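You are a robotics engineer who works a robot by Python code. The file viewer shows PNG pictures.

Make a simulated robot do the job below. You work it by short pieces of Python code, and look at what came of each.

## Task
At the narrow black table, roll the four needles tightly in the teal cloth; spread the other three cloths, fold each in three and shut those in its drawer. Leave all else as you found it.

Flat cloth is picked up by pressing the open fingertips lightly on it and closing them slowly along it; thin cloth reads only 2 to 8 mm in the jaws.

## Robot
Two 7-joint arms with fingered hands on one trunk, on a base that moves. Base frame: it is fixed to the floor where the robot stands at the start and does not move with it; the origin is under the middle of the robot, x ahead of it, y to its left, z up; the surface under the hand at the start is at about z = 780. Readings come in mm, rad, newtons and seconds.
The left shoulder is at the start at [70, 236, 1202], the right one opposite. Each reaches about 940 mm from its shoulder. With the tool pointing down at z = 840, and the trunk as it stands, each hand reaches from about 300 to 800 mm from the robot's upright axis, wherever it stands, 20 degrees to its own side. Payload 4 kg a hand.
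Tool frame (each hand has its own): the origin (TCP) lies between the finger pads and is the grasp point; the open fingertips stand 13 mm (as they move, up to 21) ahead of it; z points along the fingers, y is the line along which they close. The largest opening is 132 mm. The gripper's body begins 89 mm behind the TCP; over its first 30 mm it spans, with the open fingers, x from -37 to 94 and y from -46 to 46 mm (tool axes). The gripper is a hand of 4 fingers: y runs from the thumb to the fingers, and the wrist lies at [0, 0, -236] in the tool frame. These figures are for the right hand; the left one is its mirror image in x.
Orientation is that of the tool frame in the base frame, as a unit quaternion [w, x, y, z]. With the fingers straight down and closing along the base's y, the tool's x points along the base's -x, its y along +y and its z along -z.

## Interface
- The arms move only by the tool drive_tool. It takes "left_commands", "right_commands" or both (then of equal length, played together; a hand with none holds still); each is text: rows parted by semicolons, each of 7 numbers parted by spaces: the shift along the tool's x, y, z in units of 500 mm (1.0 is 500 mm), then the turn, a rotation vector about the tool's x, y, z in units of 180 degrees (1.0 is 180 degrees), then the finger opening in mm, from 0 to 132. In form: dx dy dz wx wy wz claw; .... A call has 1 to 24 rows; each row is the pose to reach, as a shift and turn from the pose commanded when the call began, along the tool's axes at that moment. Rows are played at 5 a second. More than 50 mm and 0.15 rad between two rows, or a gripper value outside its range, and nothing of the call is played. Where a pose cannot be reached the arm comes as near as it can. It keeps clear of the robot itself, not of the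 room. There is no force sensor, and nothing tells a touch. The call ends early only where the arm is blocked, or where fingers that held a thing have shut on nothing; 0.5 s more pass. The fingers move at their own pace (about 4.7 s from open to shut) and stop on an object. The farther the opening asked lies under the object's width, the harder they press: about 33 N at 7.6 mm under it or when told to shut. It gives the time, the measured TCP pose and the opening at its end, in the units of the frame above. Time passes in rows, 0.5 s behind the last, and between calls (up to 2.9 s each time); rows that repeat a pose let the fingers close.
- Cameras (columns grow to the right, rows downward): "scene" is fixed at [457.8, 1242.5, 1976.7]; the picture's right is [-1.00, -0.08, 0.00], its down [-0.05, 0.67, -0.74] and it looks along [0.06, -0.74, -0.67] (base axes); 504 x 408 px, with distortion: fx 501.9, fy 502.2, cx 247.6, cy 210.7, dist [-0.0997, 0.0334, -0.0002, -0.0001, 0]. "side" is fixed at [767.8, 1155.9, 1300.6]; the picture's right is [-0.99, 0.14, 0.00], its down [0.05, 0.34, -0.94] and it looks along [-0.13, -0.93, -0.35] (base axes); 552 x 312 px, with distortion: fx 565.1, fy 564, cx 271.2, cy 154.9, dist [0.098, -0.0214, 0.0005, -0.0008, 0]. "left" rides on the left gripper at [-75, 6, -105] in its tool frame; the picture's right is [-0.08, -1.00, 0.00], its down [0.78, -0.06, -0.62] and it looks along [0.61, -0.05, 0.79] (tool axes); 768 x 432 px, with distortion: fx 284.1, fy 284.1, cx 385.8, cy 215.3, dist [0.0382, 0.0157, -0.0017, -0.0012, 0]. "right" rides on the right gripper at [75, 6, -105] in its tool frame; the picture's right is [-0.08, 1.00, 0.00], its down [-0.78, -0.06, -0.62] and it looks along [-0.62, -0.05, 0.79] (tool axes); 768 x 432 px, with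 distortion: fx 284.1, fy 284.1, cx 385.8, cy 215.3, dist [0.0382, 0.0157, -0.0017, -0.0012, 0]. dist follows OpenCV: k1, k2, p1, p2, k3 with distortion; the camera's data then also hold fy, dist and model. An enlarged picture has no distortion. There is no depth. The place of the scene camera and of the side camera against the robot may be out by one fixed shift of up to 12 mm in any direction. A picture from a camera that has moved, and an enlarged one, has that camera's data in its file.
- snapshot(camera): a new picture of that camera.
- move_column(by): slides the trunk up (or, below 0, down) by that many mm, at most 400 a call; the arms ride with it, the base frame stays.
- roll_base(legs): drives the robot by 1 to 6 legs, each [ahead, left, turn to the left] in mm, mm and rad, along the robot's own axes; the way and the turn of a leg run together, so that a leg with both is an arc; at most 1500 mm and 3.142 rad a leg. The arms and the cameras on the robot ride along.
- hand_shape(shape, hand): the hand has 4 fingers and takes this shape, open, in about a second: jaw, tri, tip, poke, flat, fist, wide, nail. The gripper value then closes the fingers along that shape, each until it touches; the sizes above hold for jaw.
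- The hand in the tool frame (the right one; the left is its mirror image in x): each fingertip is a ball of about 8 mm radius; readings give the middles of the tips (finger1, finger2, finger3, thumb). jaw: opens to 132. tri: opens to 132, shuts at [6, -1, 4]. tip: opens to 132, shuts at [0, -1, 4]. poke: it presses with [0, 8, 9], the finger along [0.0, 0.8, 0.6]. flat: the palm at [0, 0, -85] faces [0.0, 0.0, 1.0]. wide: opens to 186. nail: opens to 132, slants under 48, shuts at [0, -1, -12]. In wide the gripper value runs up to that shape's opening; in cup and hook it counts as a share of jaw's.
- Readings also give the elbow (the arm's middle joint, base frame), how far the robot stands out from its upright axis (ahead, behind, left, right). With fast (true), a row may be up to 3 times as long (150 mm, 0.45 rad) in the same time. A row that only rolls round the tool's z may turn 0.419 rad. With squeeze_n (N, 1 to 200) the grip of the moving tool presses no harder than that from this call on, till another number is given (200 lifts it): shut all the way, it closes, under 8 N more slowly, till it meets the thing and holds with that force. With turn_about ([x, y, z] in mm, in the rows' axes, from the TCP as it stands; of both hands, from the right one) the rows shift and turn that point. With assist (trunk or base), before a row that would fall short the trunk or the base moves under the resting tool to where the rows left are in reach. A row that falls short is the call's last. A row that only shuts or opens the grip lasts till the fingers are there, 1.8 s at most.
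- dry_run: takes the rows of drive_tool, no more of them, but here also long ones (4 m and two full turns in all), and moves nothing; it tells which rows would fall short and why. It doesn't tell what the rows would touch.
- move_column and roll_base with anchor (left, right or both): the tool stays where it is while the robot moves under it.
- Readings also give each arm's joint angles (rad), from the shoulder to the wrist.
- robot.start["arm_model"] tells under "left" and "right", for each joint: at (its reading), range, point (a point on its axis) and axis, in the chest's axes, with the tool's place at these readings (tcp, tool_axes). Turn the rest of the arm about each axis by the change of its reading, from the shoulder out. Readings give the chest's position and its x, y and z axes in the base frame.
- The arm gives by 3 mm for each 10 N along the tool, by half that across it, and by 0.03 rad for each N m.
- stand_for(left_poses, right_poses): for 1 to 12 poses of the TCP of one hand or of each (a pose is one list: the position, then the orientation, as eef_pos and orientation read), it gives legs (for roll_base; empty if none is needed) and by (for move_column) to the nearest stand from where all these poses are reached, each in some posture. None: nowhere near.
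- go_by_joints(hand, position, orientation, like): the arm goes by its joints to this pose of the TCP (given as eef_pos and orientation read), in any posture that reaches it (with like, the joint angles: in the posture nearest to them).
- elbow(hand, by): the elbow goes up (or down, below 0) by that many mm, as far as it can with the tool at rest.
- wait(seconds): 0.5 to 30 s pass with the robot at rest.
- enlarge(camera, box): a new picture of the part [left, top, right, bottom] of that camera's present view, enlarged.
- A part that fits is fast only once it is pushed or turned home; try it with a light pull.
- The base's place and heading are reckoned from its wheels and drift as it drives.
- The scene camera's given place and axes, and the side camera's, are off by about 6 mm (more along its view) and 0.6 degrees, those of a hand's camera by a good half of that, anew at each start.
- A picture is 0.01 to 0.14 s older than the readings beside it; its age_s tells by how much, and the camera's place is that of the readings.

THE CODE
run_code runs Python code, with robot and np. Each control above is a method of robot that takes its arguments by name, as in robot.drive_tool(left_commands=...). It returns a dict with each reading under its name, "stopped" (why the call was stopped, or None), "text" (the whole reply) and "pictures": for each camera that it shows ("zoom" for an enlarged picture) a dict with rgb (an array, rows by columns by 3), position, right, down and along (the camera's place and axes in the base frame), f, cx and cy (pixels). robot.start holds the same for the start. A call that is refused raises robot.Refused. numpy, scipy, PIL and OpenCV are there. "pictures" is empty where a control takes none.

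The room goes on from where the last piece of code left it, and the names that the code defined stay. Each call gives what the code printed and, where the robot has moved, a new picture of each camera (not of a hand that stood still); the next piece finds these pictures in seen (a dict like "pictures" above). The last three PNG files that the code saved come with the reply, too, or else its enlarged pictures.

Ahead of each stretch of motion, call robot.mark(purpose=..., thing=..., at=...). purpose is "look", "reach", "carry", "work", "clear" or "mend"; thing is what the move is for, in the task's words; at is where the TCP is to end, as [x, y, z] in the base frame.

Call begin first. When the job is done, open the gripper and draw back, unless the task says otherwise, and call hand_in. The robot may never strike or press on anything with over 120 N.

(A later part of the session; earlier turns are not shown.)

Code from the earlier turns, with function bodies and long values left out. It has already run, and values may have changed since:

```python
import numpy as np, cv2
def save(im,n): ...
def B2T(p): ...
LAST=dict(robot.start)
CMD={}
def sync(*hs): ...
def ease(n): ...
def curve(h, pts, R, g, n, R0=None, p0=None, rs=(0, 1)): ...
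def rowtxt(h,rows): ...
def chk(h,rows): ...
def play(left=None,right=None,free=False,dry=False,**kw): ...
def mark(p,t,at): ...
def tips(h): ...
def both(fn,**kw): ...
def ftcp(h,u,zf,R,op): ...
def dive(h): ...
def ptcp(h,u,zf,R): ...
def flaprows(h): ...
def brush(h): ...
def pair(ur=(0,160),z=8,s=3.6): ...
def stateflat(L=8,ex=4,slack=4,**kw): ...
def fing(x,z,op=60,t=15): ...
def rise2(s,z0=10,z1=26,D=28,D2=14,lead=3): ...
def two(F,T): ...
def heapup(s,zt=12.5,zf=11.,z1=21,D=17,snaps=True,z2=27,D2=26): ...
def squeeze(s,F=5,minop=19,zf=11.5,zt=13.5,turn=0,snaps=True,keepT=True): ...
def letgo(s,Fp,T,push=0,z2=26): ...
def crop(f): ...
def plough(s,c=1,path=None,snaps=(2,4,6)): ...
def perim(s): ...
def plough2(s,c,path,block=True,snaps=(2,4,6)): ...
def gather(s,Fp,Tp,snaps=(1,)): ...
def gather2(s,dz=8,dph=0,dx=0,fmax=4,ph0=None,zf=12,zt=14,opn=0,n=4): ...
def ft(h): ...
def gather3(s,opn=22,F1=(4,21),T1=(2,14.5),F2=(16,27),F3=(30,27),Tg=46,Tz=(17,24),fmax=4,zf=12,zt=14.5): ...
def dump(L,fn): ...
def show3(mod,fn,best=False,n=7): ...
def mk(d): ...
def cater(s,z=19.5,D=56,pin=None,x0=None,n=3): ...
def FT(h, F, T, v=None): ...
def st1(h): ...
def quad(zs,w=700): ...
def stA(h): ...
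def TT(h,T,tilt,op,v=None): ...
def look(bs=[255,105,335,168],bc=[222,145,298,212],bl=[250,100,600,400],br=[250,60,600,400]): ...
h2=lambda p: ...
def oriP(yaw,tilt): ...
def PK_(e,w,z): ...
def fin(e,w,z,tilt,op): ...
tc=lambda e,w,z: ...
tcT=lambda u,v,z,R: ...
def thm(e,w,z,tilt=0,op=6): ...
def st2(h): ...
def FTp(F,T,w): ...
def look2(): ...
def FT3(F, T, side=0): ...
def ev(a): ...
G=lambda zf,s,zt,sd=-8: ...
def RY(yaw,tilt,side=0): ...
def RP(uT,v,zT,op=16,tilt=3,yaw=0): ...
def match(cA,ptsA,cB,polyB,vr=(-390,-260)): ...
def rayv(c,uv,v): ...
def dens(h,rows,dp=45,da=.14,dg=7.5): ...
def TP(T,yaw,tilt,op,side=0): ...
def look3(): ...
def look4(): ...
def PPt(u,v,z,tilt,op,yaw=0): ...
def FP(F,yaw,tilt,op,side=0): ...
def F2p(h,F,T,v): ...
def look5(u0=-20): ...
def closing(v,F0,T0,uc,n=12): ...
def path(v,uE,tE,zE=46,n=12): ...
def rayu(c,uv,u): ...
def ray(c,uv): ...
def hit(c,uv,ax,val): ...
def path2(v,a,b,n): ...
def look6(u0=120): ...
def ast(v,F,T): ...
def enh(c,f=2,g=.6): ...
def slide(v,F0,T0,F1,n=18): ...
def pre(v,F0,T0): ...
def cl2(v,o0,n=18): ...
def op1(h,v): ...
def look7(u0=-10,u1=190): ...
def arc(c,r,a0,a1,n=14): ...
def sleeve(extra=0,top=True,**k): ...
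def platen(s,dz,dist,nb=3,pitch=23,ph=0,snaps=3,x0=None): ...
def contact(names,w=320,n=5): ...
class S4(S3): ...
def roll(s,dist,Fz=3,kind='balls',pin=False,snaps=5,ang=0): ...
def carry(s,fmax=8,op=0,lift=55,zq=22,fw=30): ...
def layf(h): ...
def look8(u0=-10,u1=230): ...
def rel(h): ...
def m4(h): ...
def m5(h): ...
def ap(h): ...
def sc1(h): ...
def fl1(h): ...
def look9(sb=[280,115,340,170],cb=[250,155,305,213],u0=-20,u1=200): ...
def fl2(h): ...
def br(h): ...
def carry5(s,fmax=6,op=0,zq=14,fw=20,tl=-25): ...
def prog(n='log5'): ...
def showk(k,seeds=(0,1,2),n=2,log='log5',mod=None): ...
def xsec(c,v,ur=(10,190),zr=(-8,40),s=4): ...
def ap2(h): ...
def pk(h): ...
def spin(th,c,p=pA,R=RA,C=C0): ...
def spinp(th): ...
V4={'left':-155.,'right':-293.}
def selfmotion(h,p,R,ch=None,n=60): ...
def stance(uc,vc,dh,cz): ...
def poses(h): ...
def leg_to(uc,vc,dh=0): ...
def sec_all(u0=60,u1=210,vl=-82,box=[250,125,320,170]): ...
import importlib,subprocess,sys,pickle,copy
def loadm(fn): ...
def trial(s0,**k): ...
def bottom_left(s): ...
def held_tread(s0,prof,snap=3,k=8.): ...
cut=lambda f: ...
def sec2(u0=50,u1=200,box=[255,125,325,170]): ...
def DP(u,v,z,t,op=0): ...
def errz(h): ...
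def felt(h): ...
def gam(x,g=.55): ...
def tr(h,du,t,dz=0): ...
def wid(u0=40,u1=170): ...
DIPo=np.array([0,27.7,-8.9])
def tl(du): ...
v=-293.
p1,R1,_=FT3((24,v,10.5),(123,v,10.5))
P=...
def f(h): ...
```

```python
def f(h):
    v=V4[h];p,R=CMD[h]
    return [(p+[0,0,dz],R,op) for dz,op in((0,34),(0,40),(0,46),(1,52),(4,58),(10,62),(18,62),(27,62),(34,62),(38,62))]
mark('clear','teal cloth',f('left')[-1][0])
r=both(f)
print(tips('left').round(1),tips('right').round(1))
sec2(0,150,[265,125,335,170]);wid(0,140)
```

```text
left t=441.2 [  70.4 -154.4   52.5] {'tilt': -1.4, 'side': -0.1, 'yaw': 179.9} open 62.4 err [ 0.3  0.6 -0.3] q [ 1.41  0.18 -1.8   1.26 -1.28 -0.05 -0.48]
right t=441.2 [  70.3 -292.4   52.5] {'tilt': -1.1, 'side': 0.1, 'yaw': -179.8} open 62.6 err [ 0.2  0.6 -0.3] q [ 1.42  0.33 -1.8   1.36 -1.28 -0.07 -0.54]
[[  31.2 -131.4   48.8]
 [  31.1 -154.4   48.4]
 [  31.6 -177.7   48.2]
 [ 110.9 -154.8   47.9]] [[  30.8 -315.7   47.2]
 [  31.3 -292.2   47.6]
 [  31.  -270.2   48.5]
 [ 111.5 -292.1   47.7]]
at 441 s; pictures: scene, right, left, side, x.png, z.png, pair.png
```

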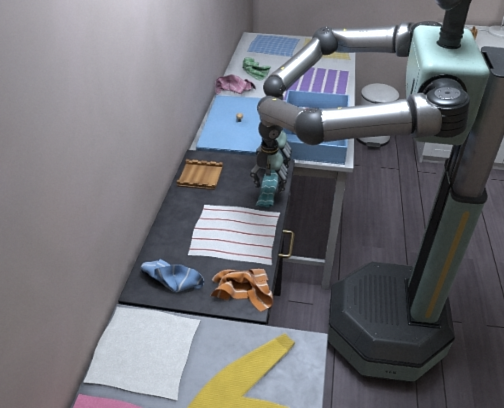

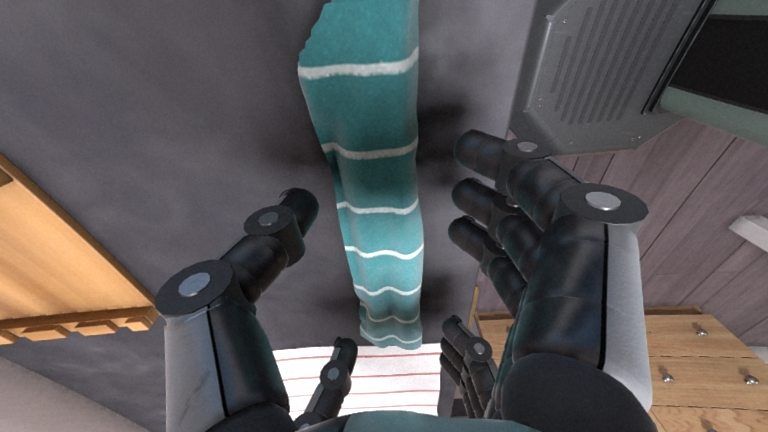

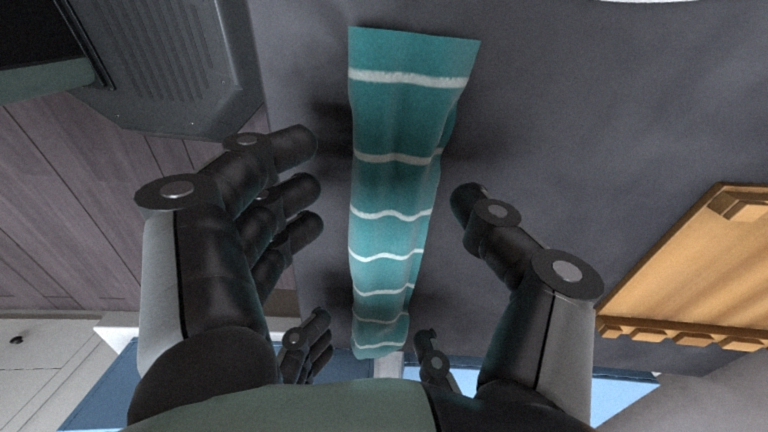

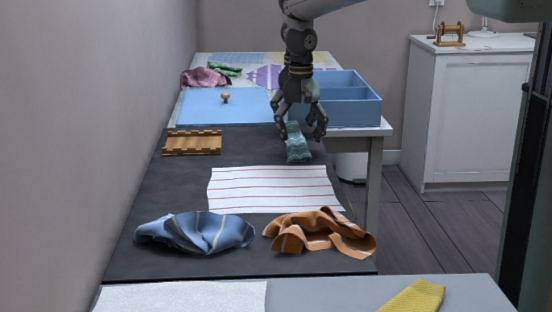

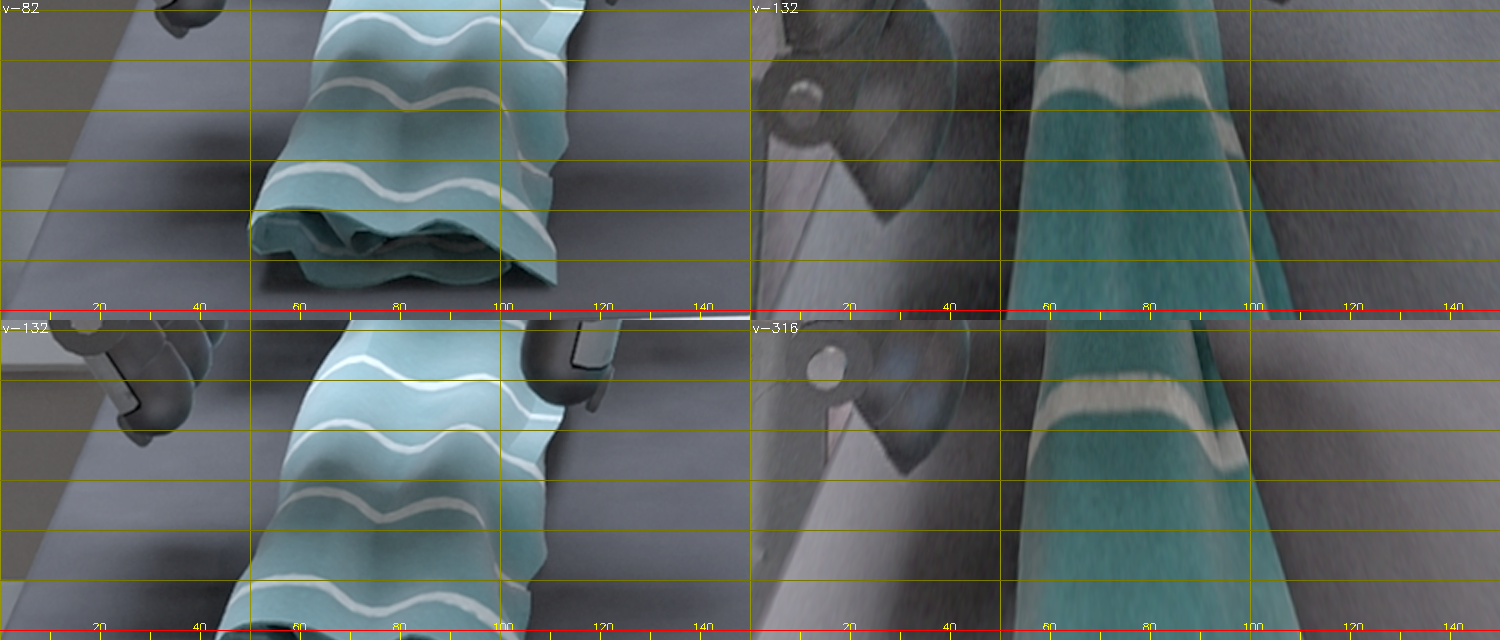

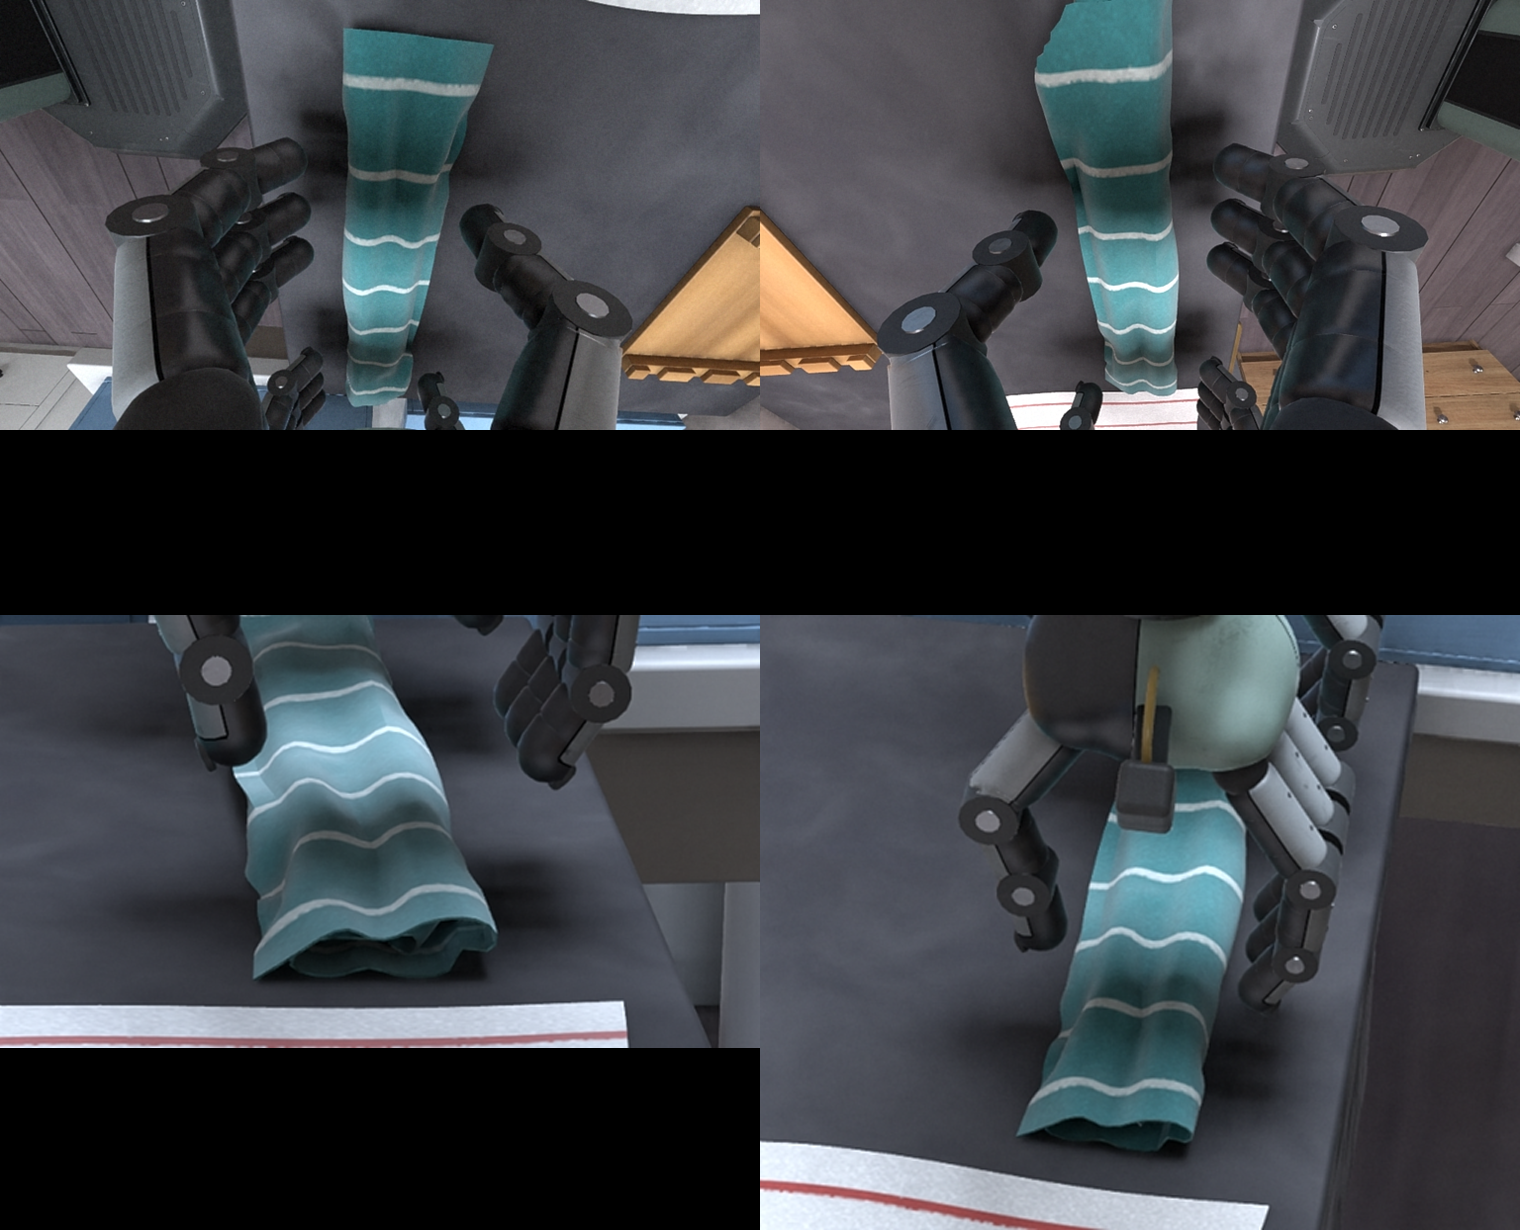

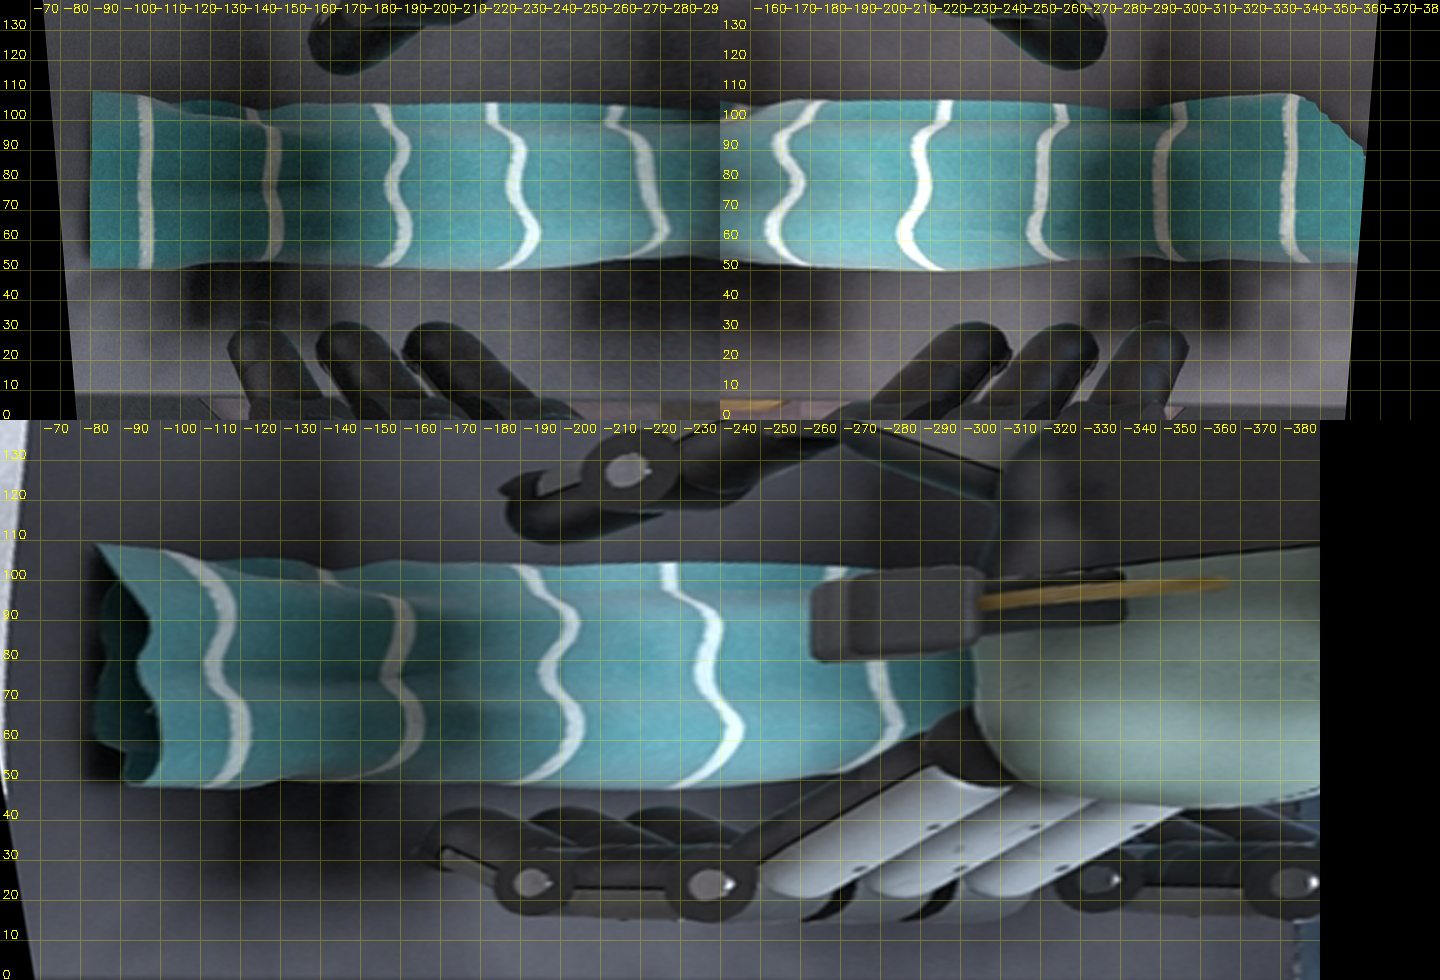

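```python
s6=open('st6.py').read()+'''
def hand2(c,a,D):
    u=np.array([np.cos(np.radians(a)),np.sin(np.radians(a))]);c=np.array(c,float);op=D-18
    return {'F':np.r_[c-u*D/2,-(50.6-.26*op)-a,-1],'T':np.r_[c+u*D/2,(38-.39*op)-a,1]}
def drv2(s,A,B,fmax=8,st=.6):
    A=np.array(A,float);B=np.array(B,float);n=int(max(6,np.abs((B-A)*[1,1,.5,.5]).max()/st))
    for i in range(1,n+1):
        q=A+(B-A)*i/n;f=min(s.F.get('F',0),s.F.get('T',0))
        s.D=max(q[3],18.5,s.D-np.clip((fmax-f)*.15,-.4,1.4));s.step(hand2(q[:2],q[2],s.D))
def run2(s,K,snaps=(),fmax=8,c=None):
    c=s.c()[0] if c is None else c;K=np.array(K,float)+[c,0,0,0];s.D=K[0][3];s.h=hand2(K[0][:2],K[0][2],K[0][3])
    for i,(A,B) in enumerate(zip(K[:-1],K[1:])):
        drv2(s,A,B,fmax)
        if i in snaps:s.snap('D%.0f'%s.D)
    s.drop();s.rest(50)
def info(s):
    e=np.diff(s.x,axis=0);an=np.unwrap(np.arctan2(e[:,1],e[:,0]));return s.x[:,0].max()-s.x[:,0].min()+s.t,s.x[:,1].max(),np.abs(s.wind()).mean()/360,abs(an[-1]-an[0])/2/np.pi
def now(seed,out=8):
    rs=np.random.RandomState(seed);U=rs.uniform
    k=dict(L=U(13,18),t=U(1.2,1.7),mcc=U(.4,.9),mcn=U(.3,.8),mnn=U(.2,.5),mf=U(.9,1.4),mt=U(.28,.45),ky=U(.05,.12),wn=.1);t=k['t']
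    z=5+2*t+.2;nd=[(x,z) for x in(-15.2,-5.1,5.1,15.2)];r=5+t/2+.3;b=U(1,4);b2=b+U(1,4)
    P=[(30,1.5*t),*arc((-15.2-b,z),r,270,90,8),*arc((15.2,z-t/2),r+t/2,90,-90,8),*arc((-15.2-b2,z),r+t,270,90,8),*arc((15.2,z),r+t+.2,90,10,5),(24.5,t*1.5),(24.5+out,t/2)]
    P=np.array(P)[::-1];X=resample(P,4.5,222)[::-1]
    s=S7(X,nd,**k);s.r=5.;e=np.diff(X,axis=0);s.l0=np.hypot(*e.T).mean();s.rest(60);return s
'''
open('st6.py','w').write(s6);st6=loadm('st6')
N0=[st6.now(i) for i in range(6)]
fr=[]
for s in N0:
    s.frames=[];s.snap()
    st6.run2(s,[(0,30,0,90),(0,11,0,90),(0,11.5,0,40),(0,11.5,0,40),(0,11.5,0,80),(0,40,0,80)],snaps={2});s.snap('%.0fx%.0f'%st6.info(s)[:2]);fr.append(s.frames);print(np.round(st6.info(s),2))
cut=lambda f:np.vstack([f[:16],f[55:165]])
save(st6.sheet([[cut(f) for f in a+b] for a,b in zip(fr[::2],fr[1::2])],6),'m.png')
```

```text
[65.87 21.64  1.79  1.63]
[58.35 25.08  1.77  1.19]
[64.03 18.63  1.9   1.51]
[52.62 27.03  1.83  1.34]
[52.37 26.23  1.83  1.36]
[54.47 24.14  1.84  1.35]
at 441 s; pictures: m.png
```

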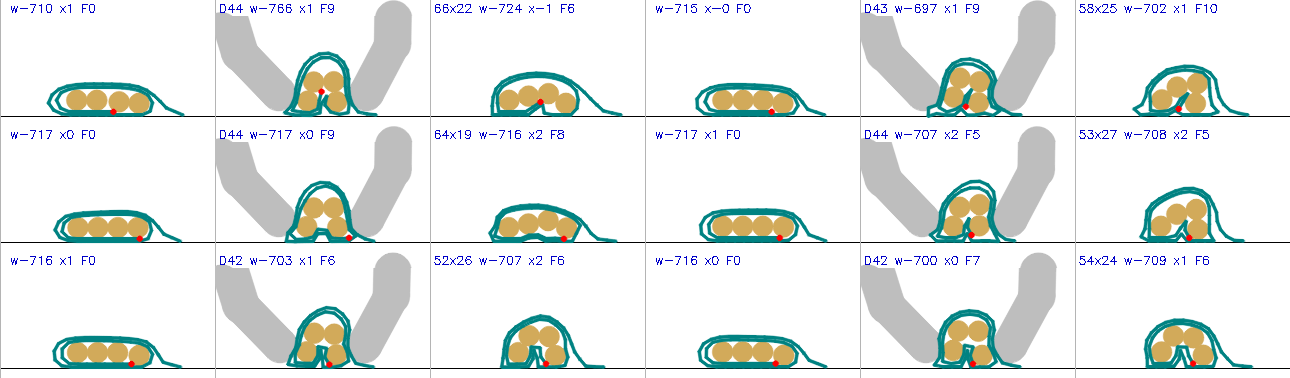

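```python
N0=[st6.now(i,out=4) for i in range(8)]
SQ=lambda c=0,D=42:[(c,32,0,90),(c,11,0,90),(c,11.5,0,D),(c,11.5,0,D),(c,11.5,0,80),(c,40,0,80)]
for s in N0: s.frames=[];st6.run2(s,SQ())
def A(s,d=48):
    st6.tread(s,ang=-90,x0=22,x1=22-d,f=3,snap=0,zmin=19);s.snap();st6.run2(s,SQ())
def A2(s): A(s,70)
def Bt(s):
    st6.run2(s,[(0,32,0,90),(0,11,0,90),(0,11.5,0,42),(-4,18,20,40),(-10,26,40,38),(-10,26,40,38),(-14,28,35,70),(-14,55,35,70)],snaps={4})
def C(s):
    st6.tread(s,ang=-90,x0=2,x1=42,f=3,snap=0,zmin=19)
    st6.run2(s,[(0,36,0,80),(0,13.5,0,80),(0,13.5,0,18),(0,13.5,0,18),(0,55,0,18),(5,55,-20,18),(15,42,-20,18),(32,34,-20,18),(40,30,-15,18),(40,30,-15,60),(40,60,-15,60)],snaps={4})
rowsS=[]
for nm,fn in(('A',A),('A2',A2),('B',Bt),('C',C)):
    o=[];f1=[];f2=[]
    for s0 in N0:
        s=copy.deepcopy(s0);s.frames=[];fn(s);I=st6.info(s);s.snap('%s %.0fx%.0f'%(nm,*I[:2]));o.append(I);f1.append(s.frames[0]);f2.append(s.frames[-1])
    print(nm,np.round(np.array(o).T,1).tolist());rowsS+=[f1,f2]
print('now',np.round(np.array([st6.info(s) for s in N0]).T,1).tolist())
cut=lambda f:np.vstack([f[:16],f[45:165]])
save(st6.sheet([[cut(f) for f in a] for a in rowsS],8),'m.png')
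```

```text
A [[46.2, 41.5, 44.8, 45.5, 40.7, 41.2, 45.6, 48.6], [22.9, 31.3, 22.4, 24.6, 26.4, 25.2, 23.3, 26.9], [2.0, 1.8, 2.0, 1.9, 2.0, 1.9, 2.0, 1.7], [1.8, 1.6, 1.7, 1.6, 1.6, 1.7, 1.8, 1.1]]
A2 [[43.0, 38.5, 43.5, 43.5, 40.9, 42.8, 44.9, 41.6], [25.5, 33.2, 21.9, 25.4, 31.0, 30.4, 24.5, 31.3], [2.0, 1.8, 2.0, 2.0, 2.0, 2.0, 2.0, 1.7], [1.9, 1.6, 1.6, 1.6, 1.8, 1.9, 2.3, 1.2]]
B [[55.1, 56.1, 52.3, 54.0, 52.1, 50.9, 50.3, 52.2], [24.9, 23.5, 21.9, 23.3, 24.7, 26.5, 27.1, 26.0], [1.9, 1.8, 2.0, 1.9, 2.0, 1.9, 1.9, 1.9], [1.4, 1.4, 1.6, 1.6, 1.6, 1.5, 1.5, 1.6]]
C [[82.9, 56.4, 38.4, 60.2, 39.0, 49.5, 49.3, 53.1], [32.6, 29.8, 31.8, 28.6, 30.8, 25.7, 22.6, 19.5], [1.4, 1.4, 2.0, 1.7, 1.9, 1.8, 1.9, 1.7], [1.1, 0.5, 1.8, 1.6, 1.6, 1.6, 1.8, 1.6]]
now [[61.2, 52.5, 58.9, 51.2, 45.1, 52.2, 64.2, 51.2], [22.1, 26.2, 18.1, 24.2, 27.7, 23.7, 18.8, 23.5], [1.8, 1.8, 1.9, 1.9, 1.9, 1.9, 1.9, 1.9], [1.4, 1.3, 1.5, 1.5, 1.5, 1.5, 1.5, 1.5]]
at 441 s; pictures: m.png
```

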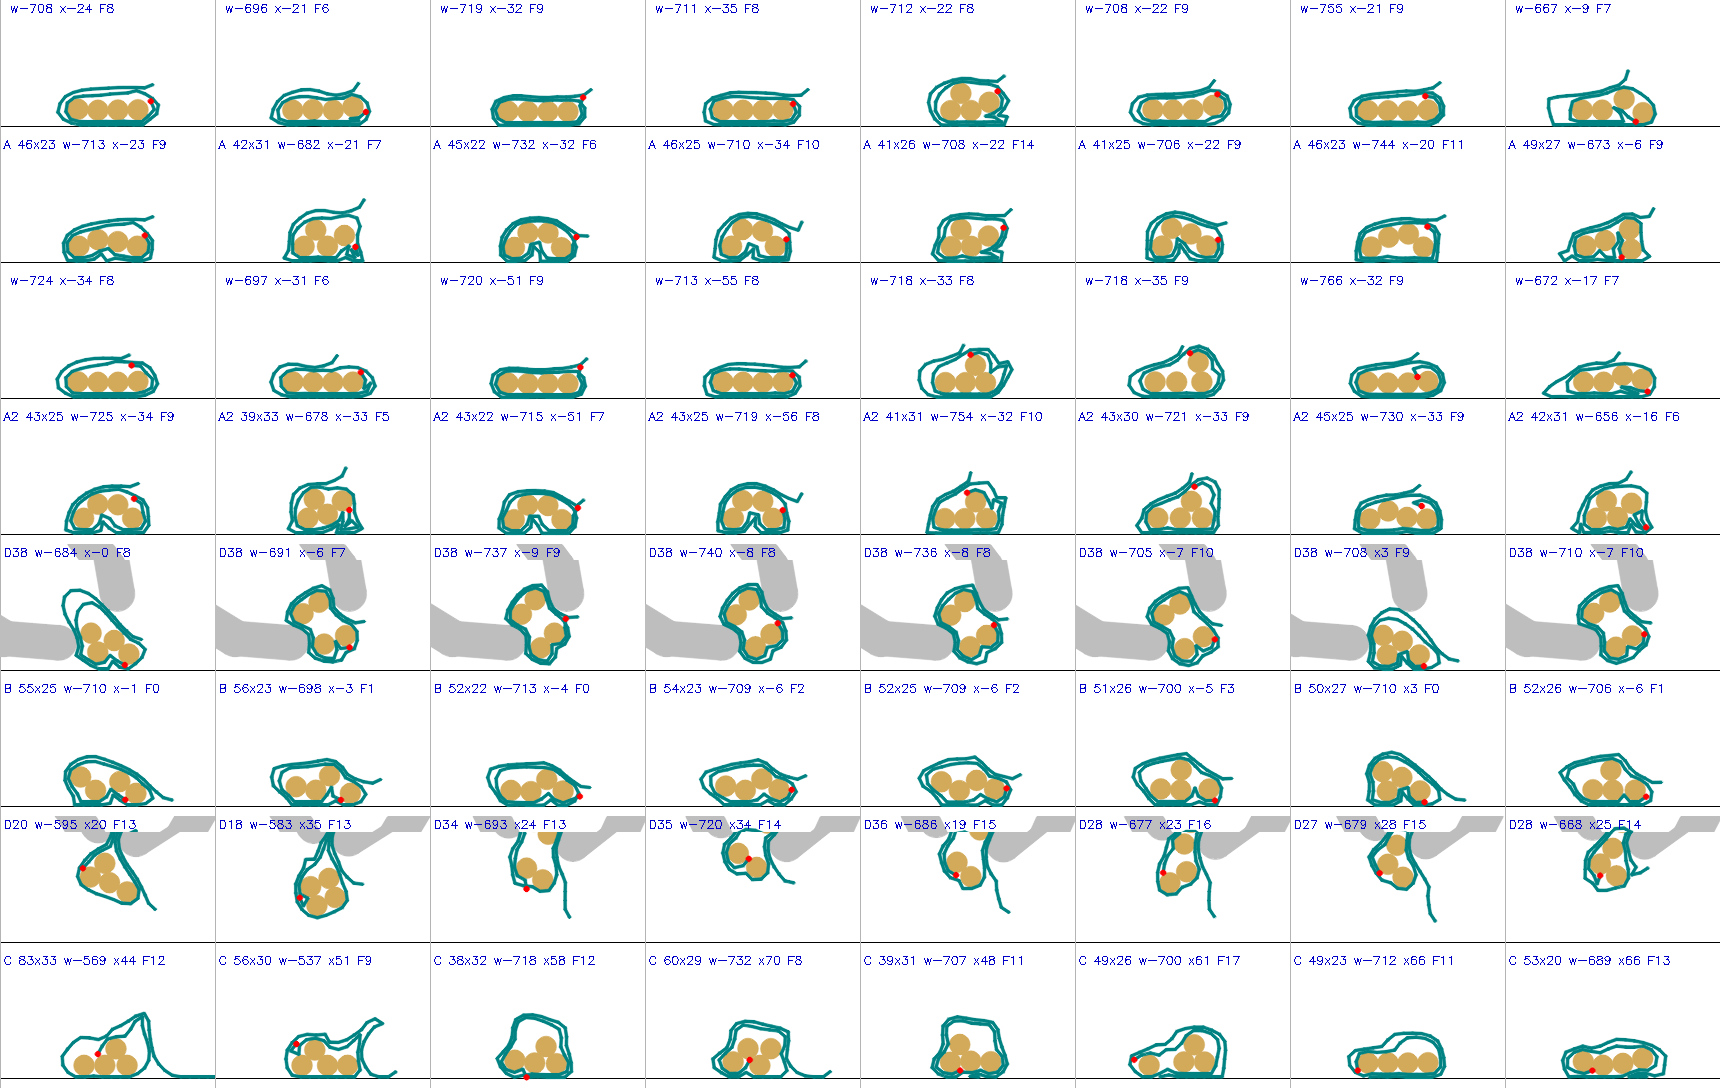

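```python
def f1(h):
    v=V4[h];p1,R1,_=DP(89,v,19.3,65.5,8)
    rows=curve(h,[[84,v,66],[103,v,68],p1+[0,0,14],p1],R1,8,18,rs=(0,.68));return rows
def f2(h): return [DP(89-du,V4[h],19.3,65.5,8) for du in 54*ease(15)]
both(f1,dry=True)
r=robot.dry_run(**{h+'_commands':rowtxt(h,[f1(h)[8],f1(h)[-1]]+f2(h)[2::3]) for h in V4});print(r['text'][:200])
for p,R,g in f1('left')[::2]: print(p.round(),(p+R@DIPo).round())
```

```text
{'left': array([5.237, 0.095]), 'right': array([5.237, 0.095])} 18
right hand would fall short: row 16, 17, 18 (row 16: joint 3 at its end (1 is at the shoulder); short by 3.0 mm and 0.0 rad; another posture of the arm reaches the last pose; with assist the robot looks for a place from which the rows are in reach)
left fingertips at the last pose, as now bent (base frame): [[528.0, -157.0, 800.0], [526.0, -180.0, 800.0], [524.0, -203.0, 800.0], [558.0, -182.0, 873.0]]
right fingertips at the last pose, as now bent (base frame): [[514.0, -340.0, 801.0], [516.0, -317.0, 801.0], [518.0, -295.0, 801.0], [548.0, -320.0, 875.0]]
every row is in reach
left fingertips at the last pose, as now bent (base frame): [[474.0, -152.0, 800.0], [472.0, -175.0, 800.0], [470.0, -198.0, 800.0], [504.0, -178.0, 873.0]]
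right fingertips at t
[  71. -155.   55.] [  43. -155.   62.]
[  75. -155.   60.] [  46. -155.   61.]
[  81. -155.   65.] [  52. -155.   61.]
[  89. -155.   67.] [  61. -155.   57.]
[  99. -155.   68.] [  74. -155.   53.]
[ 105. -155.   66.] [  83. -155.   47.]
[ 108. -155.   56.] [  89. -155.   35.]
[ 109. -155.   49.] [  89. -155.   27.]
[ 109. -155.   43.] [  89. -155.   22.]
at 441 s; pictures: scene, side
```

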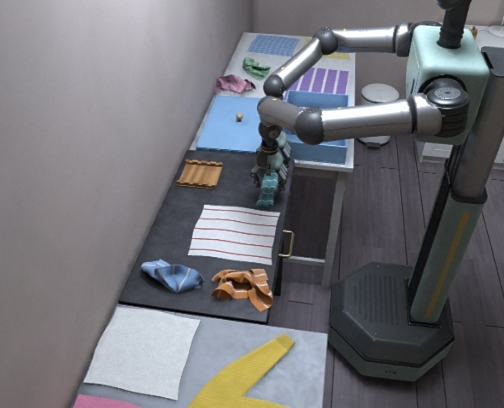

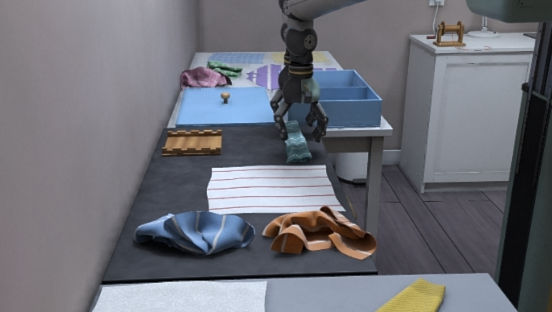

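```python
def mk1(t,rs,n,yaw=0):
    def f1(h):
        v=V4[h];p1,R1,_=DP(89,v,19.3,t,8)
        return curve(h,[[84,v,66],[103,v,68],p1+[0,0,14],p1],R1,8,n,rs=(0,rs))
    return f1
for t,rs,n in[(64,.68,18),(62.5,.68,18),(65.5,.75,22),(65.5,.55,18)]:
    g=mk1(t,rs,n);r=robot.dry_run(**{h+'_commands':rowtxt(h,g(h)) for h in V4});print(t,rs,n,chk('left',g('left')),r['text'][:110])
```

```text
64 0.68 18 [5.268 0.093] every row is in reach
left fingertips at the last pose, as now bent (base frame): [[527.0, -157.0, 800.0], [52
62.5 0.68 18 [5.312 0.091] every row is in reach
left fingertips at the last pose, as now bent (base frame): [[527.0, -157.0, 799.0], [52
65.5 0.75 22 [4.418 0.071] right hand would fall short: row 19, 20, 21, 22 (row 19: joint 3 at its end (1 is at the shoulder); short by 5
65.5 0.55 18 [5.237 0.118] right hand would fall short: row 16, 17, 18 (row 16: joint 3 at its end (1 is at the shoulder); short by 3.0 m
at 441 s; pictures: scene, side
```

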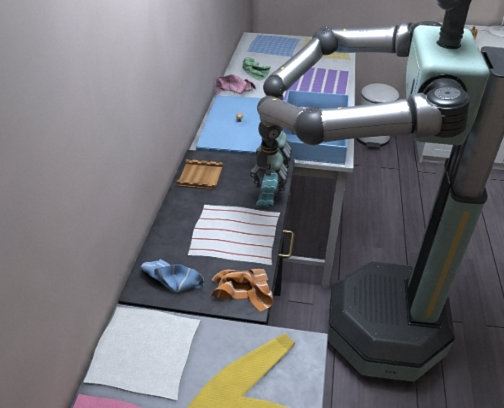

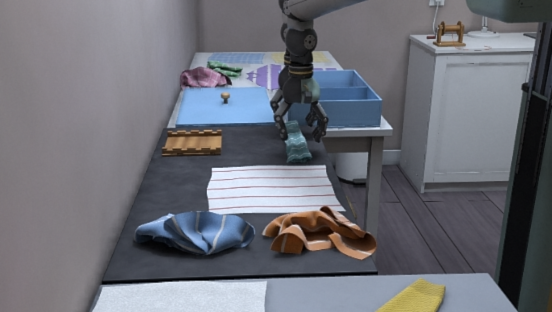

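```python
DIPo=np.array([0,26.2,-8.7])
def f1(h):
    v=V4[h];p1,R1,_=DP(89,v,19.6,64,8)
    return curve(h,[[84,v,66],[103,v,68],p1+[0,0,14],p1],R1,5,18,rs=(0,.68))
both(f1,dry=True)
mark('reach','teal cloth',f1('left')[-1][0])
r=both(f1)
print(LAST['left_fingertips'],LAST['right_fingertips'])
def f2(h): return [DP(89-du,V4[h],19.3,64,5) for du in 30*ease(9)]
both(f2,dry=True)
sec2(0,150,[265,125,335,170]);wid(0,140)
```

```text
{'left': array([5.416, 0.093]), 'right': array([5.416, 0.093])} 18
every row is in reach
left fingertips at the last pose, as now bent (base frame): [[526.0, -157.0, 799.0], [524.0, -180.0, 799.0], [523.0, -202.0, 799.0], [558.0, -182.0, 871.0]]
right fingertips at the last pose, as now bent (base frame): [[513.0, -340.0, 800.0], [515.0, -317.0, 800.0], [517.0, -294.0, 800.0], [549.0, -320.0, 873.0]]
left t=445.3 [ 107.6 -154.7   39.2] {'tilt': 63.8, 'side': -0.1, 'yaw': -180.0} open 4.6 err [-0.7  0.3 -0.1] q [ 1.38  0.09 -2.39  1.65 -0.61 -1.36 -0.15]
right t=445.3 [ 108.2 -293.3   40. ] {'tilt': 63.8, 'side': -0.2, 'yaw': 179.2} open 4.9 err [-0.1 -0.3  0.7] q [ 1.4   0.28 -2.56  1.75  0.32 -1.35 -0.94]
[[-22.8, 9.8, 4.4], [0.1, 10.1, 6.1], [22.6, 11.1, 5.0], [0.4, -12.3, 4.2]] [[22.7, 8.8, 5.0], [-0.3, 8.9, 5.1], [-23.3, 10.6, 4.8], [0.3, -11.3, 2.5]]
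{'left': array([4.156, 0.   ]), 'right': array([4.156, 0.   ])} 9
every row is in reach
left fingertips at the last pose, as now bent (base frame): [[509.0, -155.0, 824.0], [508.0, -178.0, 824.0], [505.0, -201.0, 824.0], [516.0, -179.0, 845.0]]
right fingertips at the last pose, as now bent (base frame): [[496.0, -339.0, 827.0], [498.0, -316.0, 827.0], [500.0, -293.0, 826.0], [506.0, -317.0, 847.0]]
at 447 s; pictures: scene, right, left, side, x.png, z.png, pair.png
```

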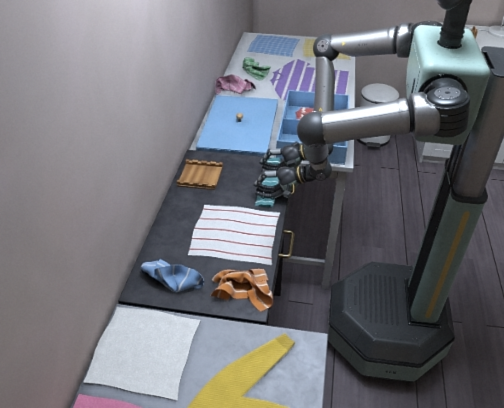

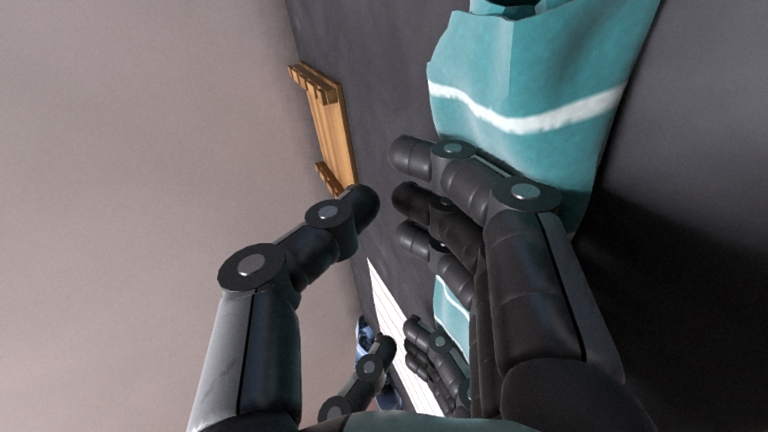

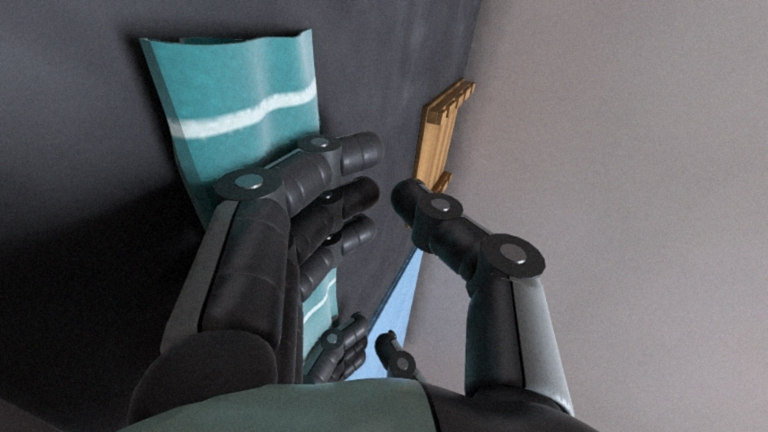

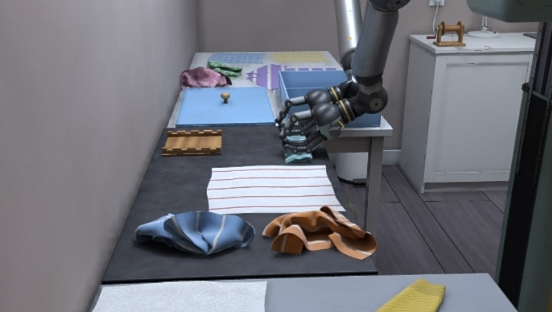

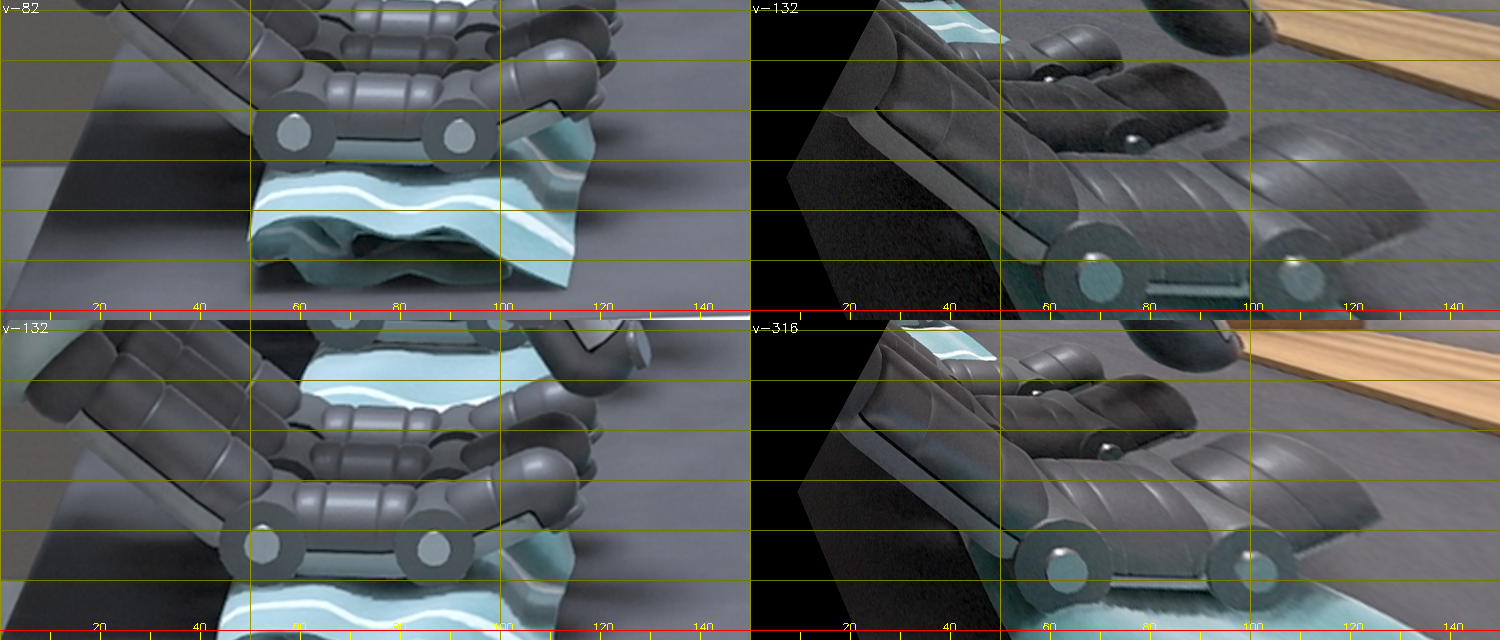

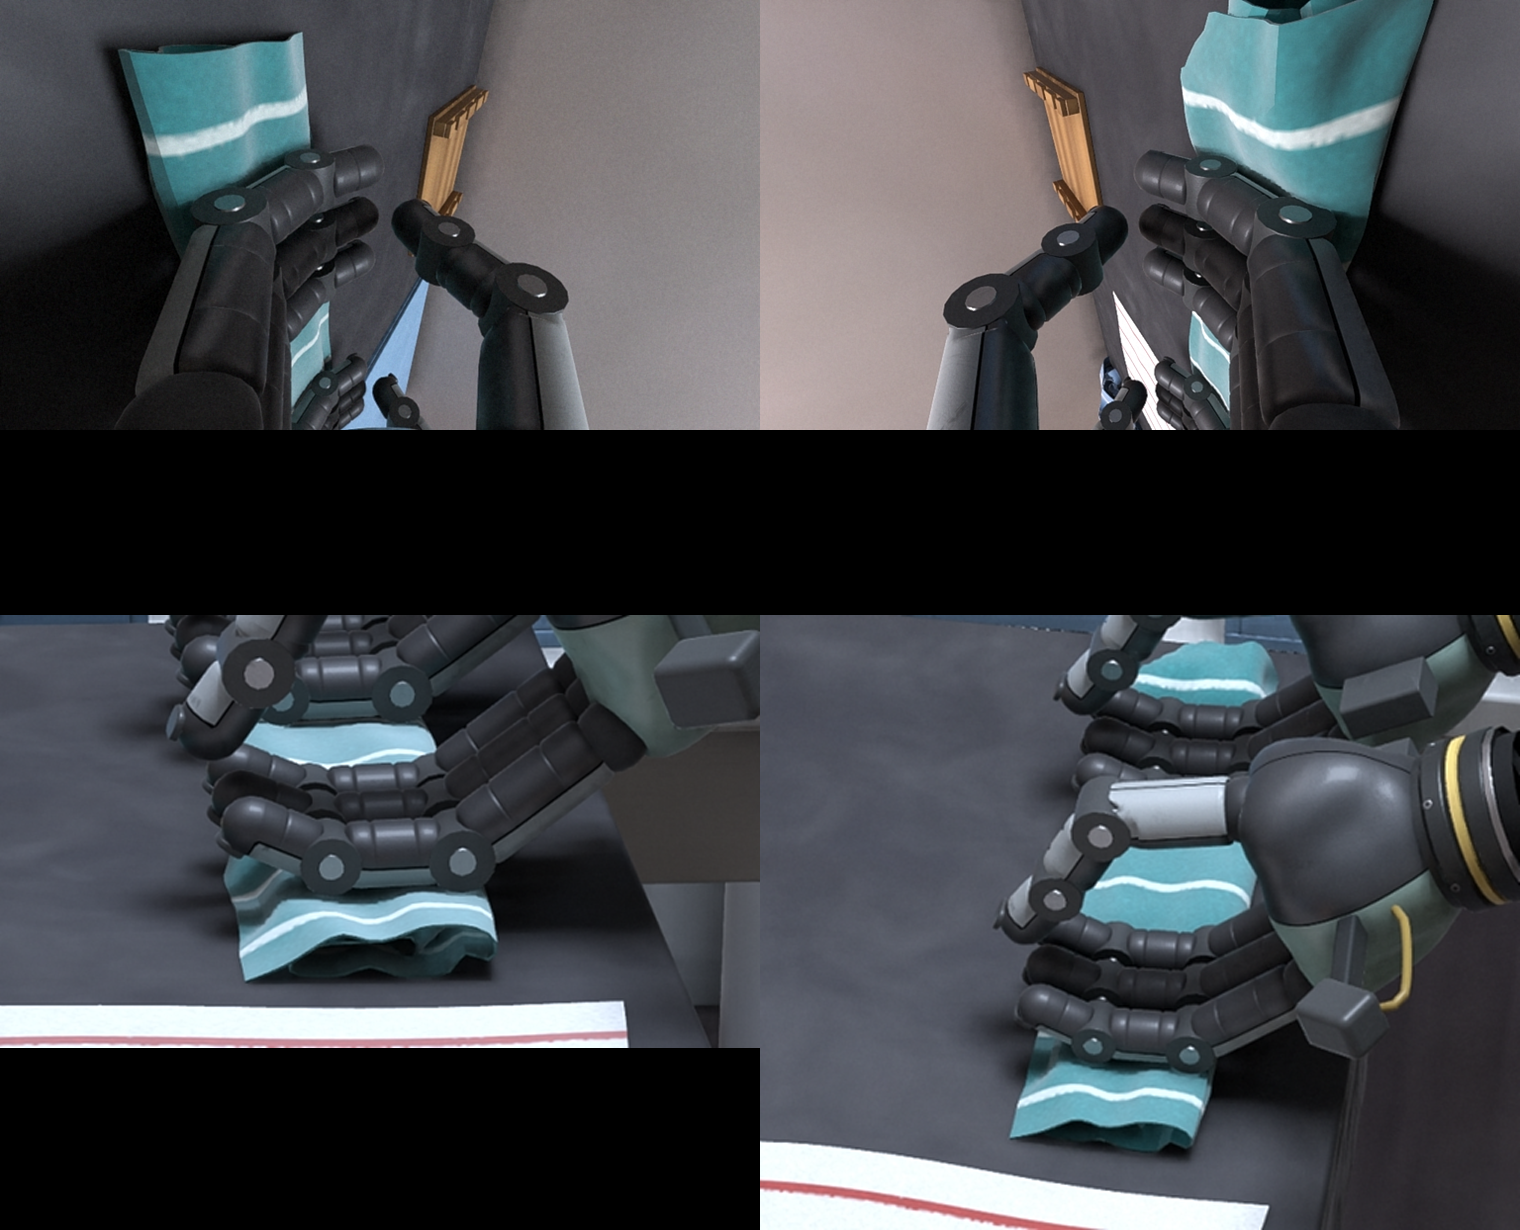

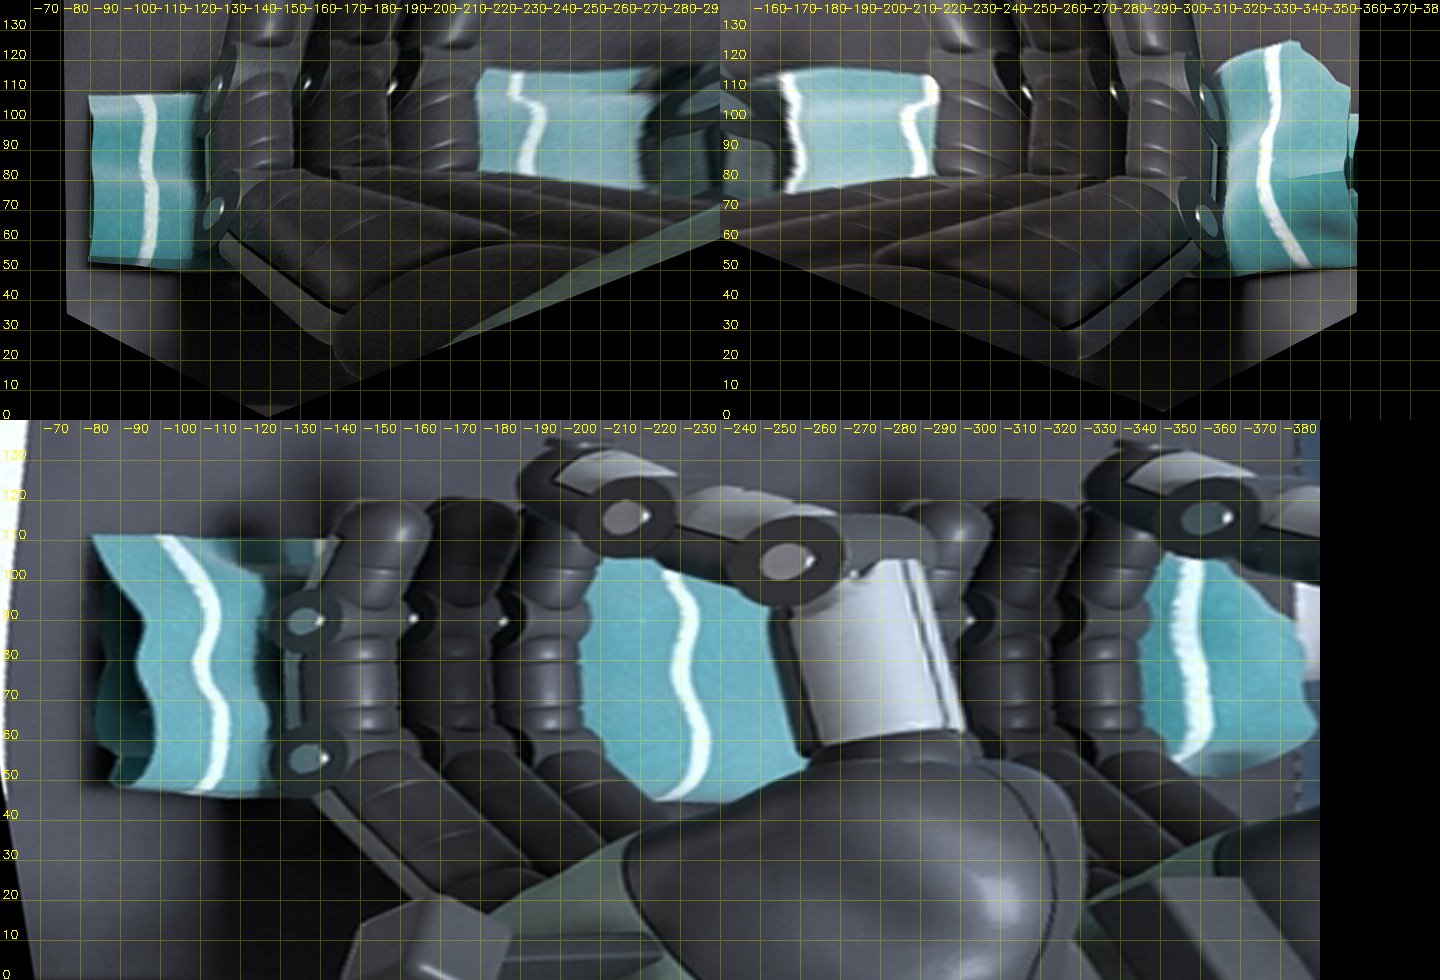

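```python
def f2(h): return [DP(89-du,V4[h],19.3,64,5) for du in 40*ease(12)]
both(f2,dry=True)
mark('work','teal cloth',f2('left')[-1][0])
r=both(f2)
sec2(-10,140,[272,125,340,170]);wid(-10,120)
```

```text
{'left': array([4.144, 0.   ]), 'right': array([4.144, 0.   ])} 12
every row is in reach
left fingertips at the last pose, as now bent (base frame): [[499.0, -154.0, 824.0], [498.0, -177.0, 824.0], [495.0, -200.0, 823.0], [506.0, -178.0, 845.0]]
right fingertips at the last pose, as now bent (base frame): [[486.0, -338.0, 825.0], [488.0, -315.0, 826.0], [489.0, -292.0, 825.0], [496.0, -316.0, 847.0]]
left t=449.5 [  68.1 -154.2   39.3] {'tilt': 63.7, 'side': -0.2, 'yaw': 179.9} open 4.6 err [-0.3  0.8  0.3] q [ 1.31  0.14 -2.32  1.74 -0.66 -1.49 -0.17]
right t=449.5 [  69.7 -293.6   40.4] {'tilt': 64.0, 'side': 0.1, 'yaw': 179.2} open 5.4 err [ 1.4 -0.6  1.4] q [ 1.19  0.3  -2.57  1.73  1.27 -1.35 -1.87]
at 450 s; pictures: scene, right, left, side, x.png, z.png, pair.png
```

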